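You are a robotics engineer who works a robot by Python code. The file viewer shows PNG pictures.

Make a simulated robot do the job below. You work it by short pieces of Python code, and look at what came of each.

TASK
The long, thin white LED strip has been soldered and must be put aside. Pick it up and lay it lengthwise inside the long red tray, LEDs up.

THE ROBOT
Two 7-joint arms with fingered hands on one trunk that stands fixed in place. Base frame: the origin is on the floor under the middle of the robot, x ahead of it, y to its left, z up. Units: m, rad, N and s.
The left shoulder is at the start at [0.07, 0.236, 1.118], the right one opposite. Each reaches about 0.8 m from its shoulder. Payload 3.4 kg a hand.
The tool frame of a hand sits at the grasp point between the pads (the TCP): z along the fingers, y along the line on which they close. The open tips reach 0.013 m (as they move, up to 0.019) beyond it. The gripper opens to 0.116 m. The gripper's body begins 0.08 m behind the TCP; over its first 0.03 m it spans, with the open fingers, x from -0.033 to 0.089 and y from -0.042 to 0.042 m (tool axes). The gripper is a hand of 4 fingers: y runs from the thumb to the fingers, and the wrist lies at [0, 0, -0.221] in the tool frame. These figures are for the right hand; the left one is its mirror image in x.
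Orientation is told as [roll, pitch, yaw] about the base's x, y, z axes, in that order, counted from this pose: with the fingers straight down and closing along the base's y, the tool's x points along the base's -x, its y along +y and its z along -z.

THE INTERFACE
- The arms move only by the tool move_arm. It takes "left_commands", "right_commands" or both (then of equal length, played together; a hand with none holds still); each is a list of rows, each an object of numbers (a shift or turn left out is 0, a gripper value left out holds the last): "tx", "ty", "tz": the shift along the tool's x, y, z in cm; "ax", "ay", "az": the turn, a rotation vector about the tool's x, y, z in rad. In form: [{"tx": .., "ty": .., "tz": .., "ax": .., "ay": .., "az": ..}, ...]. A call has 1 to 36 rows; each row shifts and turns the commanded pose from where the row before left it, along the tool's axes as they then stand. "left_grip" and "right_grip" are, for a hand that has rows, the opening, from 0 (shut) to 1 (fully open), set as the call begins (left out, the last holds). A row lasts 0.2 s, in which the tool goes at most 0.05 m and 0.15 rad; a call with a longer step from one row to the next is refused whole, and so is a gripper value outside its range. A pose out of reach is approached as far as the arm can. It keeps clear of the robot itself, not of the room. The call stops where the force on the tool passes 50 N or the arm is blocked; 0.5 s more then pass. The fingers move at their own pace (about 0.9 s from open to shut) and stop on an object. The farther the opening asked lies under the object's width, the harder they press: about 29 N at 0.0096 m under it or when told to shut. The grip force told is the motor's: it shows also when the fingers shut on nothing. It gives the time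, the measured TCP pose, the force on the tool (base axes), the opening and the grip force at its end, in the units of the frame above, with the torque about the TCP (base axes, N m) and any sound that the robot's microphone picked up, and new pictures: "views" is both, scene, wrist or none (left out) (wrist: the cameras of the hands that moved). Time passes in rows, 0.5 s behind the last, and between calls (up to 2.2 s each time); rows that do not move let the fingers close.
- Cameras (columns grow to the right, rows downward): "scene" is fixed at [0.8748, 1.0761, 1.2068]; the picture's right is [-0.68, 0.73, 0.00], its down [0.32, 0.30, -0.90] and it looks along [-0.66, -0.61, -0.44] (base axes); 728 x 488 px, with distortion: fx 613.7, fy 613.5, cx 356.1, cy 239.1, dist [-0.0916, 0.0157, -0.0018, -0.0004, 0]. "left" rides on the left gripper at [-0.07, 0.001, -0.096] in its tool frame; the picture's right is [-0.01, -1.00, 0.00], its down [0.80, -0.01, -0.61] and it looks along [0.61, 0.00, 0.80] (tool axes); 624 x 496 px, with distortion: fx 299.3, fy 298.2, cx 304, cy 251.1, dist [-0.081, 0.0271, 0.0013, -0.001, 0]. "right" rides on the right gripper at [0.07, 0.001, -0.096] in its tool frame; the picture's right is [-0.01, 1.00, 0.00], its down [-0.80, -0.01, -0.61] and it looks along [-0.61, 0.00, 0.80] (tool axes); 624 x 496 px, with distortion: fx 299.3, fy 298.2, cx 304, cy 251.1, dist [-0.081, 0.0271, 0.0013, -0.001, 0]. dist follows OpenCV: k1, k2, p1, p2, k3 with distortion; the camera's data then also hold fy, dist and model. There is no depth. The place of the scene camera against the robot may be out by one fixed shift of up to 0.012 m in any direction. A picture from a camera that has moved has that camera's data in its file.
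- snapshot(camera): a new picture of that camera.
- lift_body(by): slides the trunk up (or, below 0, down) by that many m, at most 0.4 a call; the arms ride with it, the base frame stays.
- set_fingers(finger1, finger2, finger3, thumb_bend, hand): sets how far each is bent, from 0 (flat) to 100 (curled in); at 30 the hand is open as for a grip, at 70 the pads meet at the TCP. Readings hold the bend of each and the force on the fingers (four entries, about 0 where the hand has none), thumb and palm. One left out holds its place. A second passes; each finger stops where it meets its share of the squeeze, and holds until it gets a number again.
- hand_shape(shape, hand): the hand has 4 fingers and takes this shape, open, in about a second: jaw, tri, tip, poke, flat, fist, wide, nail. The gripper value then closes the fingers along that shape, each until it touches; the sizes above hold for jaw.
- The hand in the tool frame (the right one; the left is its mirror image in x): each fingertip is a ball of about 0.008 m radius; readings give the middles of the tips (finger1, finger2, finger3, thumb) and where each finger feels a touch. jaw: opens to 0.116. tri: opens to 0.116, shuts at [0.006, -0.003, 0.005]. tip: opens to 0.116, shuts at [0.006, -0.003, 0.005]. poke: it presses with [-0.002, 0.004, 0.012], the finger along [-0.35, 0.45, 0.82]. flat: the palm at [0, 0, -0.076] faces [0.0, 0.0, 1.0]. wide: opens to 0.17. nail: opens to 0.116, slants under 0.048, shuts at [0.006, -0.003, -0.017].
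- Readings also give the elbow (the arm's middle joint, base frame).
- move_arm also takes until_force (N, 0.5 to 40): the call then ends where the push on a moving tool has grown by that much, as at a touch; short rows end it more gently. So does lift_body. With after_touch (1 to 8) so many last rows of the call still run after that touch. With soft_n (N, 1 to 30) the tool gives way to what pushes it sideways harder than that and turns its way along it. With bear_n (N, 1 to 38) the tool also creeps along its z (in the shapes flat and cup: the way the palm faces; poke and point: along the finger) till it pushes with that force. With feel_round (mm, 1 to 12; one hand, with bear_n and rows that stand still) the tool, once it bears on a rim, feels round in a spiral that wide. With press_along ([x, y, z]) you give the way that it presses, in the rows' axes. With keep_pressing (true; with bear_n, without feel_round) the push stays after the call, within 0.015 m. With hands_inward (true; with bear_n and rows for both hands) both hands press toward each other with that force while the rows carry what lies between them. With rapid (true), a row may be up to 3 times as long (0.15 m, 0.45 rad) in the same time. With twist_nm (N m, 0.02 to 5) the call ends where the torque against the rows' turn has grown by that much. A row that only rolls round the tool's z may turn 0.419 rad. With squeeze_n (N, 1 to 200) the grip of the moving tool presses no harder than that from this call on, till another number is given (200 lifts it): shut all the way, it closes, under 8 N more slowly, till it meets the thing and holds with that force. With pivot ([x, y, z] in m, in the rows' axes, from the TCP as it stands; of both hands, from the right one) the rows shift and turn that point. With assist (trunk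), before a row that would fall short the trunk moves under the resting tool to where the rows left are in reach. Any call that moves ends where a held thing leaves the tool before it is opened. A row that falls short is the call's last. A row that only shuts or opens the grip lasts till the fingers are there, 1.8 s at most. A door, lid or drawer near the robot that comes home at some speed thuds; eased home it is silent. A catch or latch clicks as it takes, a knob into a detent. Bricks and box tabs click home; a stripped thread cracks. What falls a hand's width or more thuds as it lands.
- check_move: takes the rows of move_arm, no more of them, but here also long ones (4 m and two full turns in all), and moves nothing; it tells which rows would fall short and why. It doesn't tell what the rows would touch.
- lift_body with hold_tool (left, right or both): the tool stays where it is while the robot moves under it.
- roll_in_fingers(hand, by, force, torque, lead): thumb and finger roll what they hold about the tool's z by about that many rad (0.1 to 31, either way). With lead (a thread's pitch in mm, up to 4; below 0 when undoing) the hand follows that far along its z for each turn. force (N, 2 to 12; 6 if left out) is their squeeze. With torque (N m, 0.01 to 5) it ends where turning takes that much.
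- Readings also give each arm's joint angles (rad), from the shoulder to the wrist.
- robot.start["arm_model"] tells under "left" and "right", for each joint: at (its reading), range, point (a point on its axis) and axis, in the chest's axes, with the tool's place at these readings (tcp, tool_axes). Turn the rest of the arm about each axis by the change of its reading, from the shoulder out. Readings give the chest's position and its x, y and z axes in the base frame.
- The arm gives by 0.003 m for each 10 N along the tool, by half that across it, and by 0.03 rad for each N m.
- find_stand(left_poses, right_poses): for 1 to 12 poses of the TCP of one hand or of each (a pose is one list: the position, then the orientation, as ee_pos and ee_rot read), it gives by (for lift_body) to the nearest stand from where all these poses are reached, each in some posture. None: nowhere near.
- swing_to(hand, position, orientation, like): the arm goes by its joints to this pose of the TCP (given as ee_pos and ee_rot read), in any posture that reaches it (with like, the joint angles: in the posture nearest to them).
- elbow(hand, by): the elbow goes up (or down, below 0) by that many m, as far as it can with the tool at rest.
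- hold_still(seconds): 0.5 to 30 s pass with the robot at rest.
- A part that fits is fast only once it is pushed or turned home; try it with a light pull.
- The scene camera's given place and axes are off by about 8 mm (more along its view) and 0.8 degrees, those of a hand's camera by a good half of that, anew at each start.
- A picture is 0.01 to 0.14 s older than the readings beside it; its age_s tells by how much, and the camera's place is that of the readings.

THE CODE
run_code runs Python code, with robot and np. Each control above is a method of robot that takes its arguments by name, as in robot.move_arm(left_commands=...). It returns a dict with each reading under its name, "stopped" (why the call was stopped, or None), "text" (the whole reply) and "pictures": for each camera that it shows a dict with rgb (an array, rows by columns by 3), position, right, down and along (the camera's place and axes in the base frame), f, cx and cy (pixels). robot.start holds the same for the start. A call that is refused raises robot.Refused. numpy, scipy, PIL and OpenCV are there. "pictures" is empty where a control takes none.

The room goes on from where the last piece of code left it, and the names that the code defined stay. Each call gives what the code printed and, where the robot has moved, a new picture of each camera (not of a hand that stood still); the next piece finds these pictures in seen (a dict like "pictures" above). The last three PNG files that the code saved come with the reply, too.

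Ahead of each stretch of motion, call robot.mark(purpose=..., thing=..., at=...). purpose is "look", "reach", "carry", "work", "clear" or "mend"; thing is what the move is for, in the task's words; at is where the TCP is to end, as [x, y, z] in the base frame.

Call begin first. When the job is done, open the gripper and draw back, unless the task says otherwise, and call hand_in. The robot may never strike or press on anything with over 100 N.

Request:
begin()

```text
The code runs in /workdir/runs/start0.
time_s: 0.0
left_ee_pos: [0.2909, 0.4398, 0.9476]
left_ee_rot: [-0.001, 0.003, 0.001]
left_contact_force: [0.3, -0.6, -0.5]
left_ft_torque: [0.02, 0.01, 0.0]
left_gripper_width: 0.1157
left_grip_force: 0.0
left_shape: jaw
left_bend: [30.0, 30.0, 30.0, 30.0]
left_finger forces: [0.0, 0.1, 0.1, 0.0, 0.1, 0.1]
left_fingertips: [[-0.019, 0.0661, 0.0045], [0.0192, 0.0655, 0.0051], [0.0191, -0.0661, 0.005], [-0.0189, -0.0659, 0.0046]]
left_joint angles: [-0.735, 1.14, 1.105, 2.246, 1.51, -2.012, 1.881]
left_elbow: [0.0176, 0.4961, 1.0408]
right_ee_pos: [0.4084, 0.0497, 0.9648]
right_ee_rot: [-0.002, -0.001, -0.001]
right_contact_force: [0.1, 0.6, 0.6]
right_ft_torque: [-0.01, 0.03, -0.01]
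right_gripper_width: 0.1159
right_grip_force: 0.0
right_shape: jaw
right_bend: [30.0, 30.0, 30.0, 30.0]
right_finger forces: [0.1, 0.0, 0.1, 0.0, 0.0, 0.0]
right_fingertips: [[0.0192, 0.0662, 0.0045], [-0.0187, 0.0655, 0.0054], [-0.0189, -0.0655, 0.0055], [0.02, -0.0663, 0.0058]]
right_joint angles: [1.326, 0.045, -1.108, 1.592, 1.307, -2.011, -0.143]
right_elbow: [0.3394, -0.2237, 1.0655]
trunk travel left (down, up): [-0.625, 0.315]
chest position: [0.0024, 0.0006, 1.1188]
chest axes: [[1.0, 0.0, -0.0019], [0.0, 1.0, -0.0018], [0.0019, 0.0018, 1.0]]
at 0 s; pictures: scene, right, left
```

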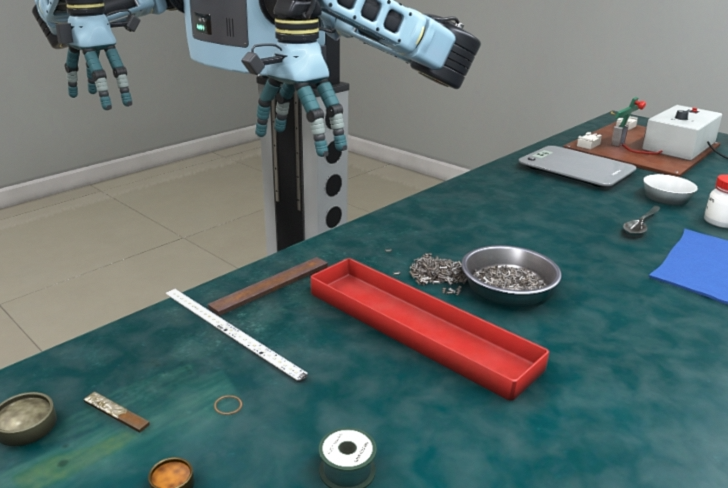

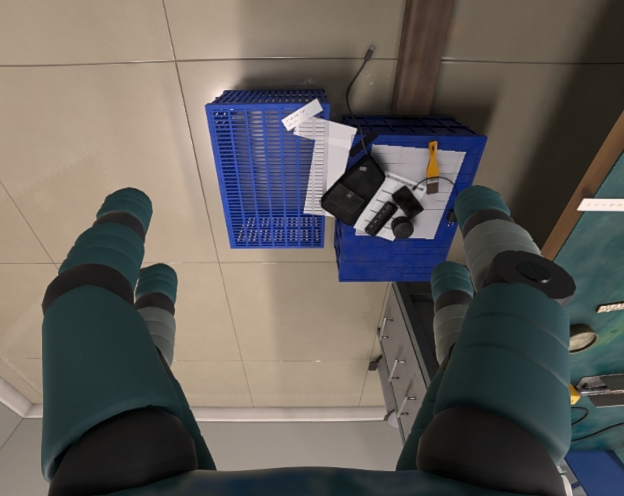

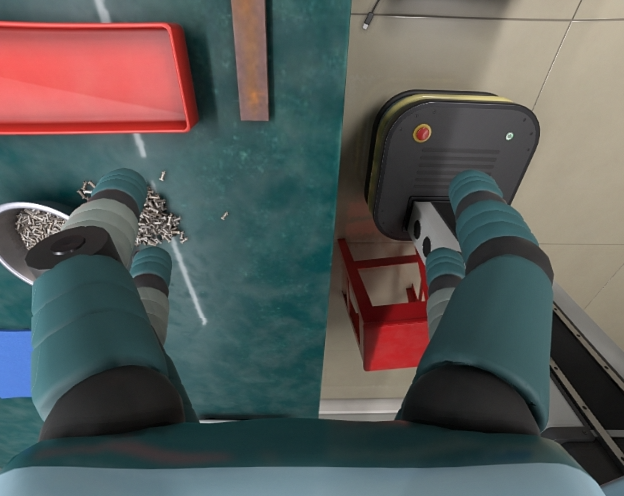

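```python
from PIL import Image
import cv2, pprint
S=robot.start
print(S.keys())
for k,p in S['pictures'].items():
    print(k,{a:b for a,b in p.items() if a!='rgb'})
    Image.fromarray(p['rgb']).save(f's_{k}.png')
pprint.pprint(S['arm_model'])
im=Image.fromarray(S['pictures']['scene']['rgb'])
im.crop((140,230,400,420)).resize((1300,950),Image.BICUBIC).save('crop1.png')
im.crop((290,230,590,420)).resize((1200,760),Image.BICUBIC).save('crop2.png')
```

```text
dict_keys(['stopped', 'text', 'time_s', 'left_ee_pos', 'left_ee_rot', 'left_contact_force', 'left_ft_torque', 'left_gripper_width', 'left_grip_force', 'left_shape', 'left_bend', 'left_finger forces', 'left_fingertips', 'left_joint angles', 'left_elbow', 'right_ee_pos', 'right_ee_rot', 'right_contact_force', 'right_ft_torque', 'right_gripper_width', 'right_grip_force', 'right_shape', 'right_bend', 'right_finger forces', 'right_fingertips', 'right_joint angles', 'right_elbow', 'trunk travel left (down, up)', 'chest position', 'chest axes', 'pictures', 'arm_model'])
scene {'position': array([0.8748, 1.0761, 1.2068]), 'right': array([-0.679 ,  0.7342,  0.    ]), 'down': array([ 0.3236,  0.2993, -0.8976]), 'along': array([-0.659 , -0.6095, -0.4408]), 'f': 613.7, 'cx': 356.1, 'cy': 239.1, 'fy': 613.5, 'dist': array([-0.0916,  0.0157, -0.0018, -0.0004,  0.    ]), 'model': 'radial', 'age_s': 0.032}
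right {'position': array([0.3384, 0.0513, 1.0594]), 'right': array([ 8.4e-03,  1.0e+00, -6.0e-04]), 'down': array([ 0.7956, -0.0063,  0.6057]), 'along': array([ 0.6057, -0.0056, -0.7957]), 'f': 299.3, 'cx': 304.0, 'cy': 251.1, 'fy': 298.2, 'dist': array([-0.081 ,  0.0271,  0.0013, -0.001 ,  0.    ]), 'model': 'radial', 'age_s': 0.049}
left {'position': array([0.3606, 0.4385, 1.0442]), 'right': array([ 9.7e-03, -1.0e+00, -1.0e-04]), 'down': array([-0.7939, -0.0078,  0.608 ]), 'along': array([-0.608 , -0.0058, -0.7939]), 'f': 299.3, 'cx': 304.0, 'cy': 251.1, 'fy': 298.2, 'dist': array([-0.081 ,  0.0271,  0.0013, -0.001 ,  0.    ]), 'model': 'radial', 'age_s': 0.047}
{'left': {'at': [-0.73531,
                 1.1397,
                 1.10479,
                 2.24659,
                 1.51006,
                 -2.01289,
                 1.88181],
          'axis': [[0.0, -1.0, -0.0018],
                   [0.743, 0.0012, -0.6693],
                   [0.2796, -0.9091, 0.3088],
                   [0.3905, -0.1861, -0.9016],
                   [-0.8592, 0.2779, -0.4295],
                   [-0.3062, -0.952, -0.0034],
                   [-0.0028, -0.0026, 1.0]],
          'point': [[0.0678, 0.1672, 0.0005],
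                    [0.0678, 0.2341, 0.0006],
                    [0.0449, 0.3087, -0.0247],
                    [0.0165, 0.4934, -0.0751],
                    [0.1094, 0.4935, -0.0349],
                    [0.2868, 0.4361, 0.0538],
                    [0.2869, 0.4363, -0.0012]],
          'range': [[-1.15192, 2.96706],
                    [-0.40143, 2.56563],
                    [-2.56563, 2.56563],
                    [0.03491, 2.51327],
                    [-2.86234, 2.86234],
                    [-2.00713, 2.00713],
                    [-3.00197, 3.00197]],
          'slides': [False, False, False, False, False, False, False],
          'tcp': [0.2874, 0.4367, -0.1677],
          'tool_axes': [[-1.0, 0.0001, -0.0028],
                        [0.0001, 1.0, 0.0026],
                        [0.0028, 0.0026, -1.0]]},
 'right': {'at': [1.32558,
                  0.04608,
                  -1.10916,
                  1.59157,
                  1.30778,
                  -2.01132,
                  -0.14329],
           'axis': [[0.0, -1.0, -0.0018],
                    [-0.2408, 0.0017, -0.9706],
                    [0.9695, -0.0456, -0.2406],
                    [0.1957, -0.4465, 0.8731],
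                    [0.1271, 0.8944, 0.4289],
                    [0.9898, -0.1423, 0.0032],
                    [0.0036, 0.0022, -1.0]],
           'point': [[0.0678, -0.1712, -0.0001],
                     [0.0678, -0.2381, -0.0002],
                     [0.1474, -0.2418, -0.0199],
                     [0.3372, -0.2249, -0.0539],
                     [0.3775, -0.1388, -0.0188],
                     [0.4037, 0.0457, 0.0697],
                     [0.4039, 0.0459, 0.0147]],
           'range': [[-1.15192, 2.96706],
                     [-0.40143, 2.56563],
                     [-2.56563, 2.56563],
                     [0.03491, 2.51327],
                     [-2.86234, 2.86234],
                     [-2.00713, 2.00713],
                     [-3.00197, 3.00197]],
           'slides': [False, False, False, False, False, False, False],
           'tcp': [0.4045, 0.0462, -0.1517],
           'tool_axes': [[-1.0, -0.0006, -0.0036],
                         [-0.0006, 1.0, 0.0022],
                         [0.0036, 0.0022, -1.0]]}}
at 0 s; pictures: s_left.png, crop1.png, crop2.png
```

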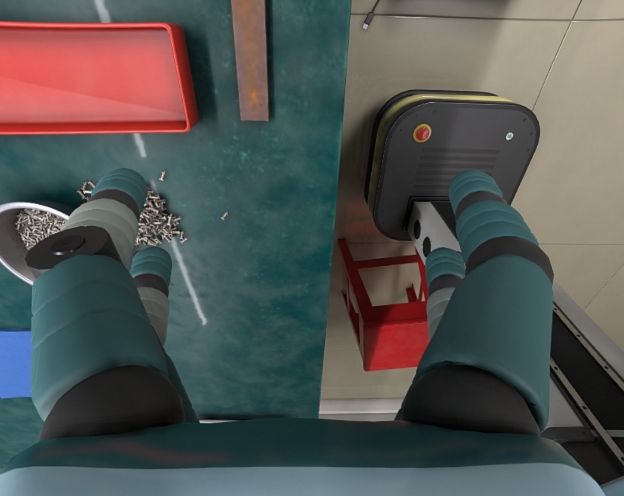

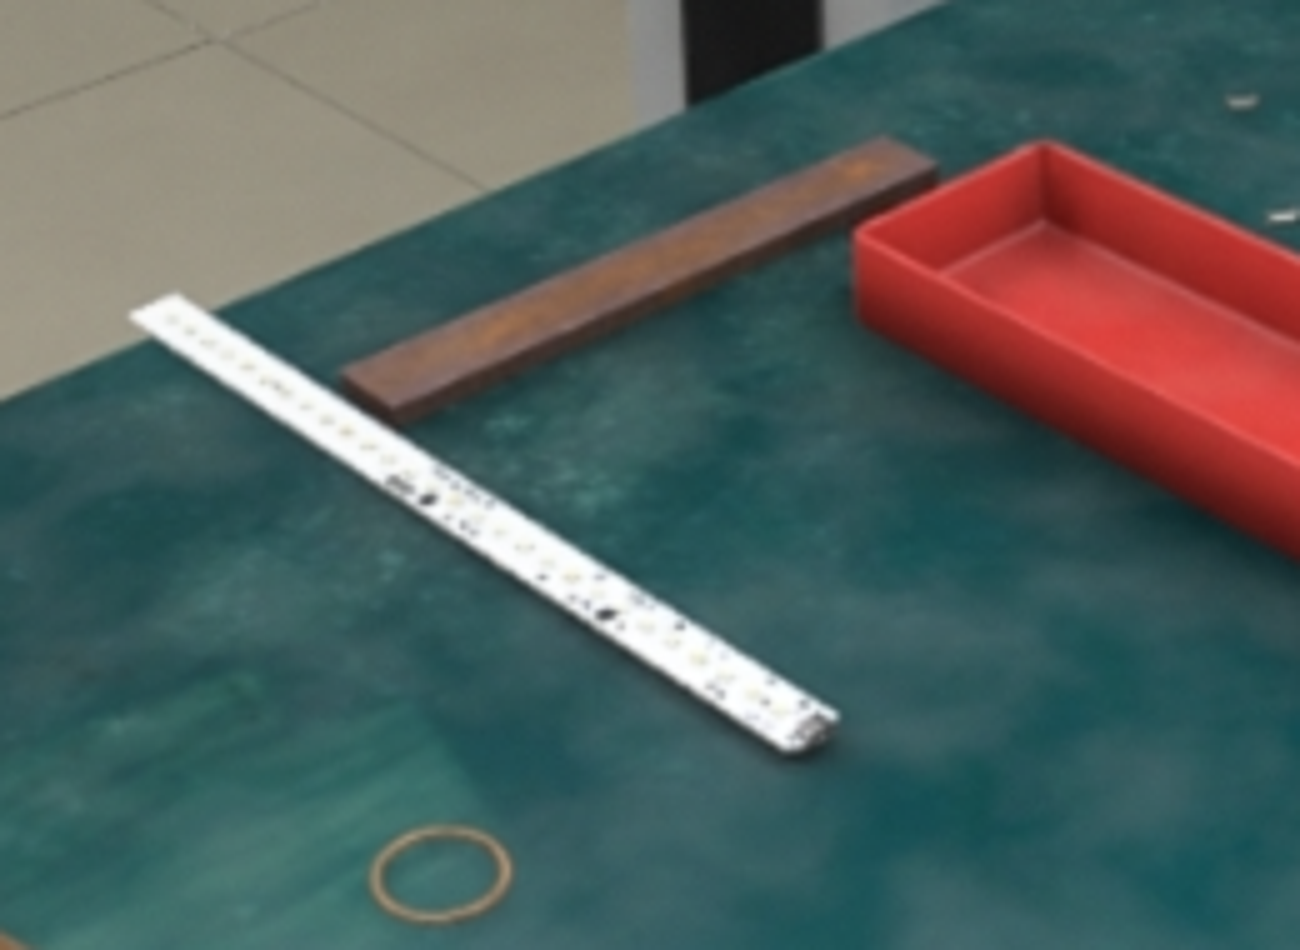

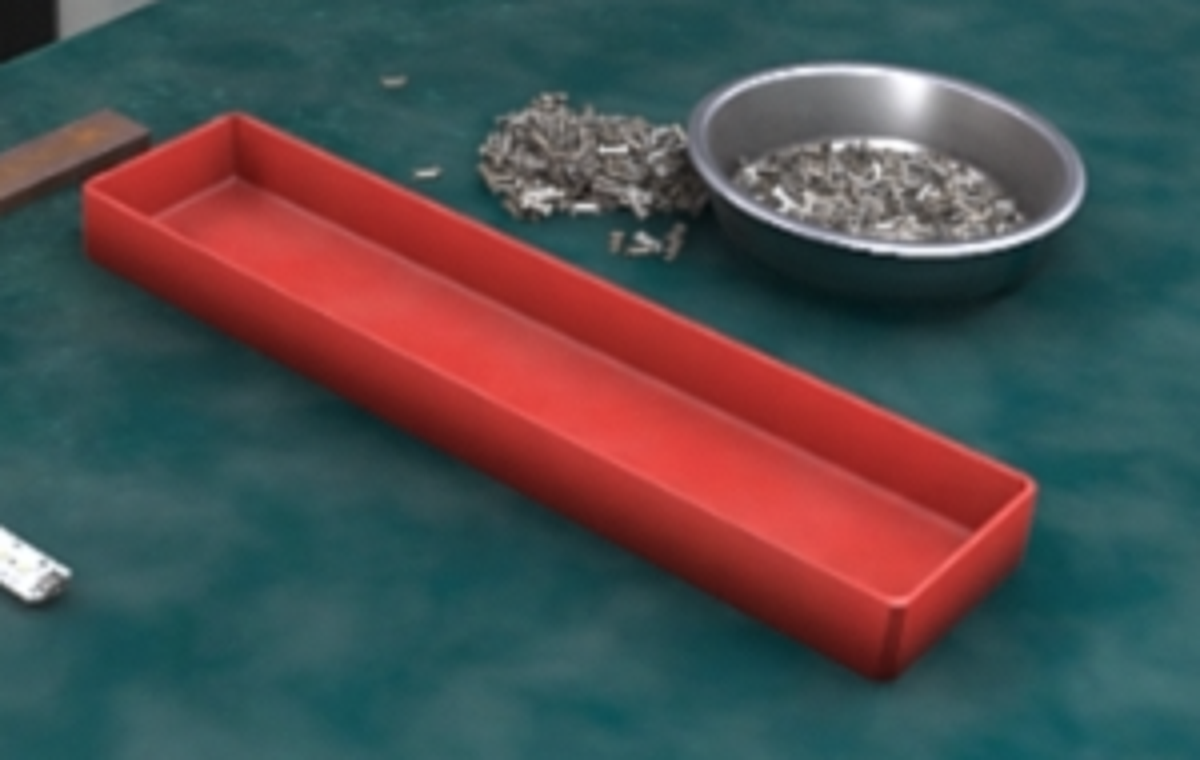

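```python
P0=S['pictures']
def ray(p,uv):
    K=np.array([[p['f'],0,p['cx']],[0,p.get('fy',p['f']),p['cy']],[0,0,1]])
    n=cv2.undistortPointsIter(np.array([[uv]],float),K,np.array(p['dist'],float),None,None,(3,100,1e-9))[0,0]
    d=n[0]*np.array(p['right'])+n[1]*np.array(p['down'])+np.array(p['along'])
    return np.array(p['position']),d/np.linalg.norm(d)
def onz(p,uv,z):
    o,d=ray(p,uv); return o+d*(z-o[2])/d[2]
def proj(p,X):
    X=np.atleast_2d(X)-np.array(p['position'])
    c=np.stack([X@p['right'],X@p['down'],X@p['along']],1)
    K=np.array([[p['f'],0,p['cx']],[0,p.get('fy',p['f']),p['cy']],[0,0,1]])
    return cv2.projectPoints(c,np.zeros(3),np.zeros(3),K,np.array(p['dist'],float))[0][:,0]
def tri(*obs):
    A=np.zeros((3,3));b=np.zeros(3);R=[]
    for p,uv in obs:
        o,d=ray(p,uv);M=np.eye(3)-np.outer(d,d);A+=M;b+=M@o;R.append((o,M))
    X=np.linalg.solve(A,b)
    return X.round(4),[round(float(np.linalg.norm(M@(X-o))),4) for o,M in R]
def crop(p,box,s,name):
    Image.fromarray(p['rgb']).crop(box).resize(((box[2]-box[0])*s,(box[3]-box[1])*s),Image.BICUBIC).save(name)
crop(P0['left'],(120,0,300,160),6,'c1.png')
crop(P0['right'],(540,150,624,350),6,'c2.png')
crop(P0['scene'],(290,240,380,320),10,'c3.png')
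```

```text
at 0 s; pictures: c1.png, c2.png, c3.png
```

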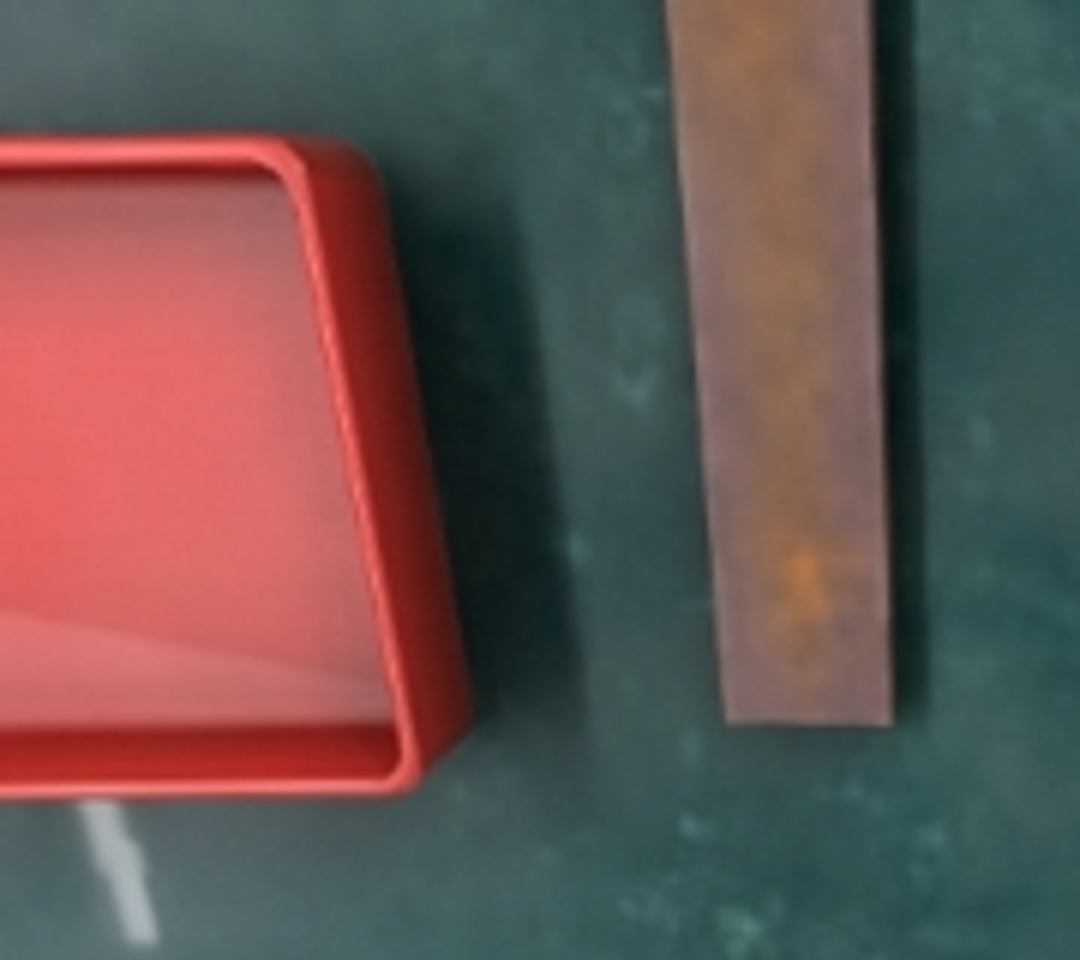

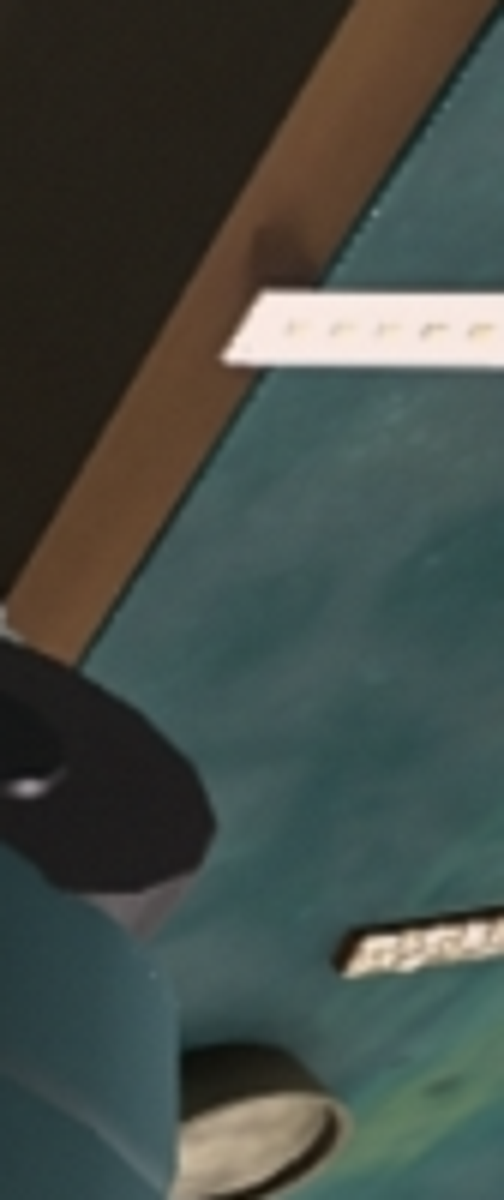

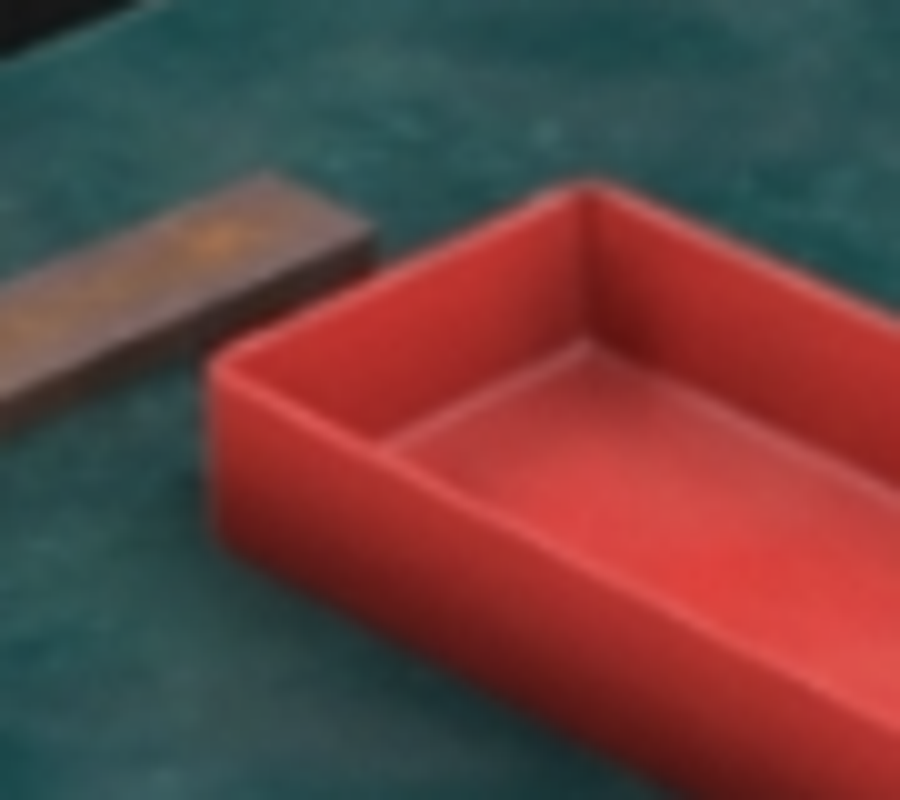

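```python
sc,L,Rr=P0['scene'],P0['left'],P0['right']
def cc(x,y,ox,oy,s): return (ox+x/s-0.5,oy+y/s-0.5)
print('bar c1',tri((sc,cc(268,172,290,240,10)),(L,cc(892,724,120,0,6))))
print('bar c2',tri((sc,cc(376,228,290,240,10)),(L,cc(726,724,120,0,6))))
print('bar spot',tri((sc,cc(212,237,290,240,10)),(L,cc(805,580,120,0,6))))
print('tray top far',tri((sc,cc(590,180,290,240,10)),(L,cc(412,788,120,0,6))))
print('tray top near',tri((sc,cc(208,366,290,240,10)),(L,cc(292,146,120,0,6))))
print('strip a',tri((sc,cc(176,292,140,230,5)),(Rr,cc(264,290,540,150,6))))
print('strip b',tri((sc,cc(129,317,140,230,5)),(Rr,cc(220,364,540,150,6))))
print('screw',tri((sc,(388,250)),(L,(224,215.5))))
print('screw',tri((sc,(396.3,273)),(L,(163,175.5))))
for z in (0.73,0.74,0.75,0.76):
    print(z,[onz(sc,cc(*q,140,230,5),z).round(3) for q in [(176,292),(129,317),(841,715),(787,755),(343,373),(393,408)]])
```

```text
bar c1 (array([0.2989, 0.4665, 0.7675]), [0.0051, 0.0051])
bar c2 (array([0.2992, 0.4908, 0.7671]), [0.0055, 0.0055])
bar spot (array([0.3194, 0.477 , 0.7682]), [0.0059, 0.0059])
tray top far (array([0.2957, 0.5314, 0.7889]), [0.005, 0.005])
tray top near (array([0.3703, 0.5305, 0.7875]), [0.0057, 0.0057])
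strip a (array([0.4946, 0.3749, 0.7585]), [0.0042, 0.0042])
strip b (array([0.5114, 0.3761, 0.7578]), [0.0039, 0.0039])
screw (array([0.1964, 0.5225, 0.7609]), [0.004, 0.004])
screw (array([0.243 , 0.5784, 0.7593]), [0.0043, 0.0043])
0.73 [array([0.475, 0.329, 0.73 ]), array([0.493, 0.331, 0.73 ]), array([0.475, 0.625, 0.73 ]), array([0.494, 0.627, 0.73 ]), array([0.466, 0.405, 0.73 ]), array([0.468, 0.431, 0.73 ])]
0.74 [array([0.483, 0.344, 0.74 ]), array([0.501, 0.347, 0.74 ]), array([0.483, 0.635, 0.74 ]), array([0.502, 0.637, 0.74 ]), array([0.475, 0.419, 0.74 ]), array([0.476, 0.444, 0.74 ])]
0.75 [array([0.491, 0.36 , 0.75 ]), array([0.509, 0.362, 0.75 ]), array([0.492, 0.644, 0.75 ]), array([0.51 , 0.646, 0.75 ]), array([0.484, 0.433, 0.75 ]), array([0.485, 0.458, 0.75 ])]
0.76 [array([0.5  , 0.376, 0.76 ]), array([0.517, 0.378, 0.76 ]), array([0.5  , 0.654, 0.76 ]), array([0.518, 0.655, 0.76 ]), array([0.492, 0.447, 0.76 ]), array([0.493, 0.471, 0.76 ])]
at 0 s; pictures: none, as the robot has not moved
```

```python
from scipy.spatial.transform import Rotation as Rot
R0=np.diag([-1.,1,-1])
def Rm(rpy): return Rot.from_euler('xyz',rpy).as_matrix()@R0
for nm,q in dict(far_in=(232,114),near_in=(84,188),near_out=(900,606),far_out=(1036,484)).items():
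    print(nm,onz(sc,cc(*q,290,230,4),0.7845).round(4))
for q in [(60,23),(5,22.5),(60,133),(5,133.5)]:
    print(q,onz(L,q,0.788).round(4))
def rows_between(p0,Ra,p1,Rb,n):
    rv=Rot.from_matrix(Ra.T@Rb).as_rotvec()
    rows=[];Rc=Ra.copy()
    for i in range(n):
        t=Rc.T@((np.array(p1)-np.array(p0))/n)*100
        rows.append(dict(tx=t[0],ty=t[1],tz=t[2],ax=rv[0]/n,ay=rv[1]/n,az=rv[2]/n))
        Rc=Rc@Rot.from_rotvec(rv/n).as_matrix()
    return [{k:float(v) for k,v in r.items()} for r in rows]
p0=np.array(S['left_ee_pos']);Ra=Rm(S['left_ee_rot'])
for yaw in (-np.pi/2,np.pi/2):
    Rb=Rm([0,0,yaw])
    way=[p0,[0.503,0.513,0.84],[0.503,0.513,0.745],[0.503,0.513,0.84],[0.333,0.70,0.84],[0.333,0.70,0.75]]
    rows=rows_between(way[0],Ra,way[1],Rb,11)
    for a,b in zip(way[1:-1],way[2:]): rows+=rows_between(a,Rb,b,Rb,4)
    print(yaw,robot.check_move(left_commands=rows)['text'])
    print(robot.find_stand(left_poses=[list(w)+[0,0,yaw] for w in way[1:]]))
```

```text
far_in [0.2983 0.5257 0.7845]
near_in [0.3731 0.5258 0.7845]
near_out [0.3815 0.8507 0.7845]
far_out [0.3069 0.8524 0.7845]
(60, 23) [0.3669 0.6107 0.788 ]
(5, 22.5) [0.3665 0.6489 0.788 ]
(60, 133) [0.2912 0.6475 0.788 ]
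(5, 133.5) [0.2912 0.6966 0.788 ]
-1.5707963267948966 left hand would fall short: row 14, 15, 16 (row 14: joint 1 at its end (1 is at the shoulder); short by 0.006 m and 0.0 rad; another posture of the arm reaches the last pose; with assist the robot looks for a place from which the rows are in reach)
left fingertips at the last pose, as now bent (base frame): [[0.399, 0.68, 0.747], [0.399, 0.718, 0.747], [0.267, 0.718, 0.746], [0.267, 0.68, 0.746]]
{'stopped': None, 'text': 'by: -0.1', 'by': -0.1, 'pictures': {}}
1.5707963267948966 left hand would fall short: row 14, 15, 16 (row 14: joint 1 at its end (1 is at the shoulder); short by 0.006 m and 0.0 rad; another posture of the arm reaches the last pose; with assist the robot looks for a place from which the rows are in reach)
left fingertips at the last pose, as now bent (base frame): [[0.267, 0.718, 0.746], [0.267, 0.68, 0.746], [0.399, 0.68, 0.747], [0.399, 0.718, 0.747]]
{'stopped': None, 'text': 'by: -0.1', 'by': -0.1, 'pictures': {}}
at 0 s; pictures: scene
```

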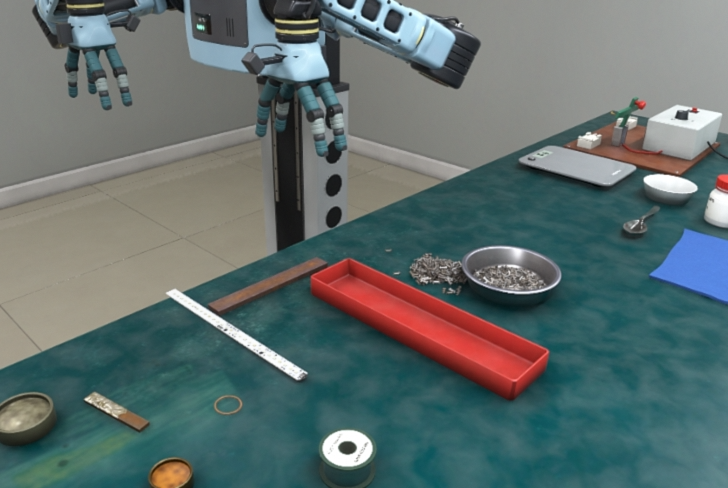

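```python
for dz in (0.04,0.06,0.08,0.1):
    yaw=-np.pi/2
    Rb=Rm([0,0,yaw])
    way=[np.array(w)+[0,0,dz] for w in [[0.503,0.513,0.82],[0.503,0.513,0.745],[0.503,0.513,0.83],[0.333,0.70,0.83],[0.333,0.70,0.75],[0.333,0.70,0.87]]]
    rows=rows_between(p0,Ra,way[0],Rb,11)
    for a,b in zip(way[:-1],way[1:]): rows+=rows_between(a,Rb,b,Rb,5)
    print(dz,robot.check_move(left_commands=rows)['text'])
# check of the cameras against the known fingertips
def tips(r,h='left'):
    return np.array(r[h+'_ee_pos'])+np.array(r[h+'_fingertips'])@Rm(r[h+'_ee_rot']).T
print(proj(sc,tips(S)),proj(sc,tips(S,'right')),proj(L,tips(S)))
def overlay(p,pts,box,s,name,rad=None):
    im=np.array(Image.fromarray(p['rgb']).crop(box).resize(((box[2]-box[0])*s,(box[3]-box[1])*s),Image.BICUBIC))
    for X in np.atleast_2d(pts):
        u,v=proj(p,X)[0]
        r=3 if rad is None else int(s*p['f']*rad/((X-p['position'])@p['along']))
        cv2.circle(im,(int((u+.5-box[0])*s),int((v+.5-box[1])*s)),r,(255,255,0),1)
    Image.fromarray(im).save(name)
overlay(sc,np.vstack([tips(S),tips(S,'right')]),(50,40,370,180),4,'o1.png',0.008)
overlay(L,tips(S),(0,100,624,400),2,'o2.png',0.008)
```

```text
0.04 every row is in reach
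left fingertips at the last pose, as now bent (base frame): [[0.399, 0.68, 0.907], [0.399, 0.718, 0.907], [0.267, 0.718, 0.906], [0.267, 0.68, 0.906]]
0.06 every row is in reach
left fingertips at the last pose, as now bent (base frame): [[0.399, 0.68, 0.927], [0.399, 0.718, 0.927], [0.267, 0.718, 0.926], [0.267, 0.68, 0.926]]
0.08 every row is in reach
left fingertips at the last pose, as now bent (base frame): [[0.398, 0.68, 0.947], [0.398, 0.718, 0.947], [0.266, 0.718, 0.946], [0.266, 0.68, 0.946]]
0.1 every row is in reach
left fingertips at the last pose, as now bent (base frame): [[0.398, 0.68, 0.967], [0.398, 0.718, 0.967], [0.266, 0.718, 0.966], [0.266, 0.68, 0.966]]
[[330.43547206 153.58797102]
 [349.31247448 147.53933288]
 [287.04590443 129.78209524]
 [268.0765198  134.88726303]] [[132.38585672 105.97147057]
 [111.39763226 110.79412658]
 [ 76.80453078  98.82630177]
 [ 97.03029907  95.01501629]] [[125.70437632 194.3809305 ]
 [156.07126781 269.24090139]
 [443.32401166 271.30334103]
 [471.12370837 197.35579718]]
at 0 s; pictures: scene, o1.png, o2.png
```

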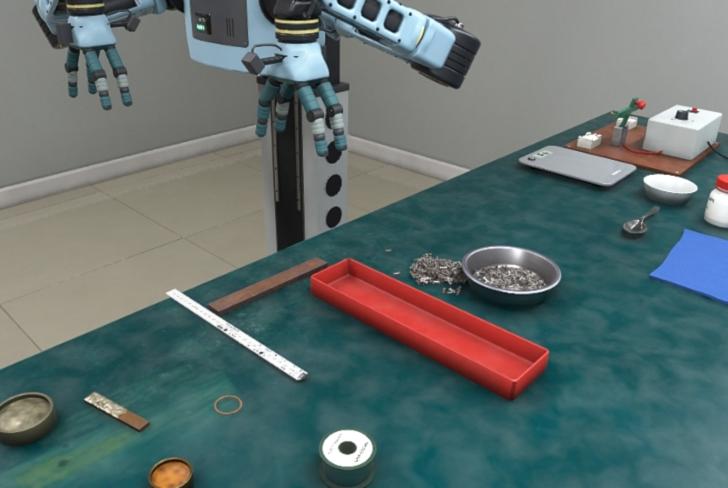

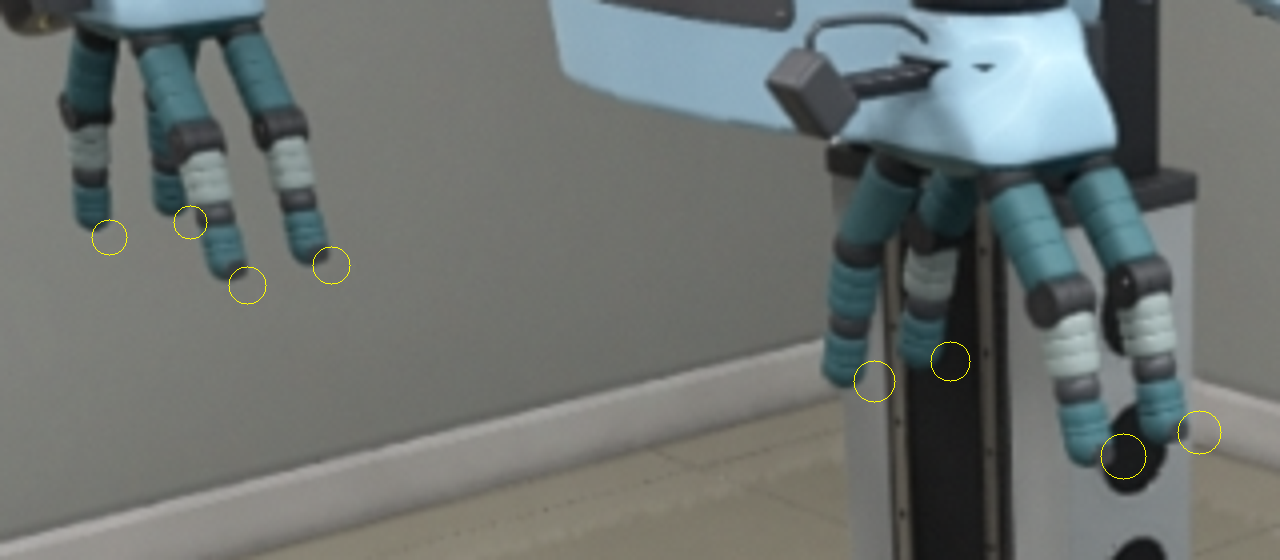

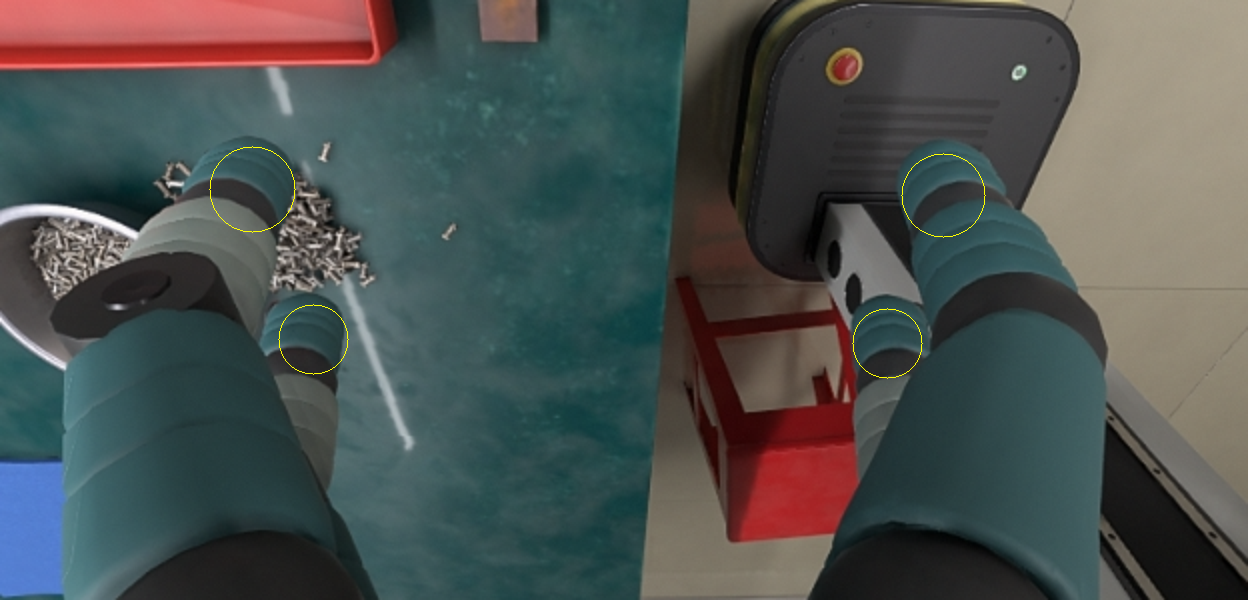

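```python
def show(r,h='left'):
    print('stopped:',r['stopped'],'t',r['time_s'])
    for k in r:
        if k.startswith(h+'_'): print(' ',k,r[k])
def smooth_rows(p0,Ra,p1,Rb,n):
    rv=Rot.from_matrix(Ra.T@Rb).as_rotvec()
    w=np.minimum(1,np.minimum(np.arange(1,n+1),np.arange(n,0,-1))/2.5); w=w/w.sum()
    rows=[];Rc=Ra.copy()
    for a in w:
        t=Rc.T@((np.array(p1)-np.array(p0))*a)*100
        rows.append(dict(tx=t[0],ty=t[1],tz=t[2],ax=rv[0]*a,ay=rv[1]*a,az=rv[2]*a))
        Rc=Rc@Rot.from_rotvec(rv*a).as_matrix()
    return [{k:float(v) for k,v in r.items()} for r in rows]
hover=np.array([0.501,0.517,0.825]); Rg=Rm([0,0,-np.pi/2])
robot.mark(purpose='reach',thing='white LED strip',at=hover.tolist())
r=robot.lift_body(by=-0.07); print(r['left_ee_pos'],r['stopped'])
r=robot.hand_shape(shape='nail',hand='left'); show(r)
rows=smooth_rows(r['left_ee_pos'],Rm(r['left_ee_rot']),hover,Rg,13)
r=robot.move_arm(left_commands=rows,left_grip=0.030/0.116,views='both'); show(r)
r1=r
```

```text
[0.2912, 0.4399, 0.8781] None
stopped: None t 2.5
  left_ee_pos [0.2913, 0.4399, 0.8779]
  left_ee_rot [-0.001, 0.003, 0.001]
  left_contact_force [0.2, -0.5, 0.9]
  left_ft_torque [-0.01, -0.02, 0.01]
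  left_gripper_width 0.1157
  left_grip_force 0.0
  left_shape nail
  left_bend [30.0, 30.0, 30.0, 30.0]
  left_finger forces [0.1, 0.0, 0.1, 0.0, 0.0, 0.0]
  left_fingertips [[-0.019, 0.0661, 0.0045], [0.0192, 0.0655, 0.0051], [0.0191, -0.0661, 0.005], [-0.0189, -0.0659, 0.0046]]
  left_joint angles [-0.733, 1.141, 1.107, 2.244, 1.513, -2.016, 1.881]
  left_elbow [0.0186, 0.4962, 0.9733]
stopped: None t 6.5
  left_ee_pos [0.5003, 0.5156, 0.8273]
  left_ee_rot [0.004, -0.002, -1.572]
  left_contact_force [0.0, -0.5, -0.7]
  left_ft_torque [-0.03, -0.01, -0.02]
  left_gripper_width 0.0296
  left_grip_force 0.0
  left_shape nail
  left_bend [63.0, 63.0, 64.0, 48.0]
  left_finger forces [0.0, 0.1, 0.1, 0.0, 0.0, 0.0]
  left_fingertips [[-0.0194, 0.0226, -0.018], [0.0182, 0.0228, -0.0174], [0.0197, -0.0226, -0.0171], [-0.0193, -0.0228, -0.0171]]
  left_joint angles [-0.963, 2.063, 0.639, 1.196, 1.974, -1.328, -0.061]
  left_elbow [0.2019, 0.4691, 1.1106]
at 7 s; pictures: scene, right, left
```

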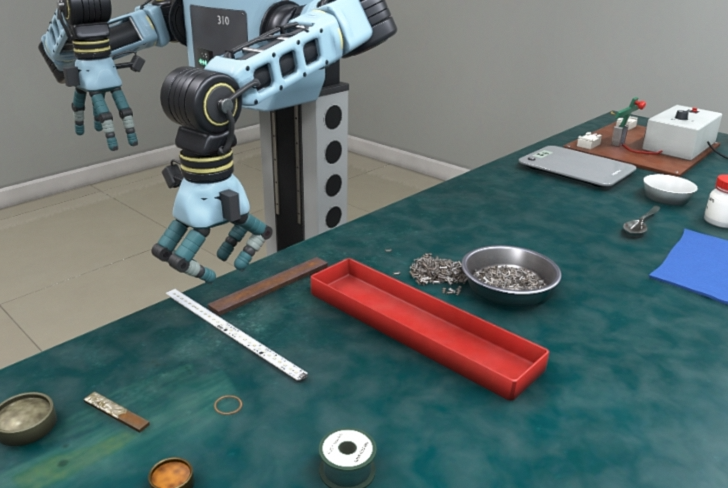

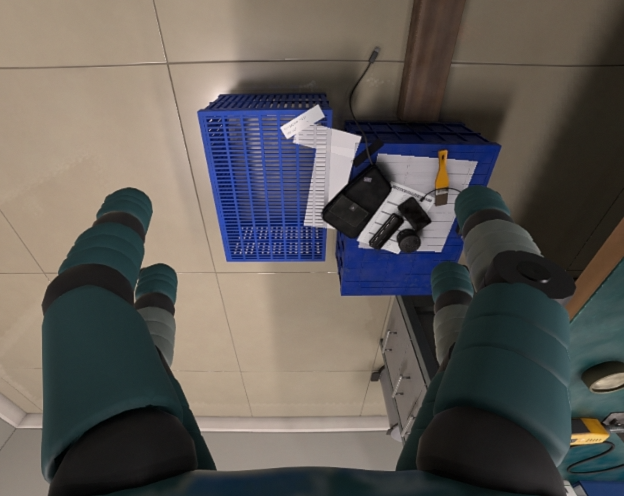

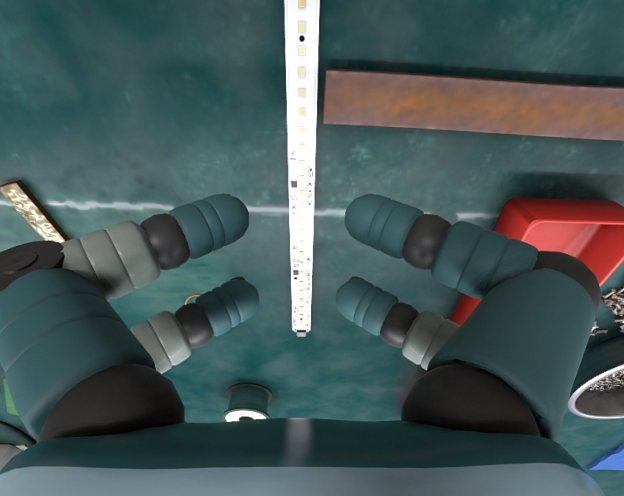

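```python
P1=r1['pictures']; L1=P1['left']; sc1=P1['scene']
print({a:b for a,b in L1.items() if a!='rgb'})
crop(L1,(250,0,360,180),6,'c1.png')
crop(L1,(250,170,360,350),6,'c2.png')
def avg_snap(cam,n=6):
    ps=[robot.snapshot(camera=cam)['pictures'][cam] for _ in range(n)]
    p=dict(ps[0]); p['rgb']=np.mean([q['rgb'].astype(float) for q in ps],0).round().astype(np.uint8); return p
sc1=avg_snap('scene')
crop(sc1,(140,170,320,390),6,'c3.png')
```

```text
{'position': array([0.5017, 0.446 , 0.9236]), 'right': array([-0.9999, -0.0105, -0.0028]), 'down': array([-0.0101,  0.795 ,  0.6065]), 'along': array([-0.0042,  0.6065, -0.7951]), 'f': 299.3, 'cx': 304.0, 'cy': 251.1, 'fy': 298.2, 'dist': array([-0.081 ,  0.0271,  0.0013, -0.001 ,  0.    ]), 'model': 'radial', 'age_s': 0.023}
at 7 s; pictures: c1.png, c2.png, c3.png
```

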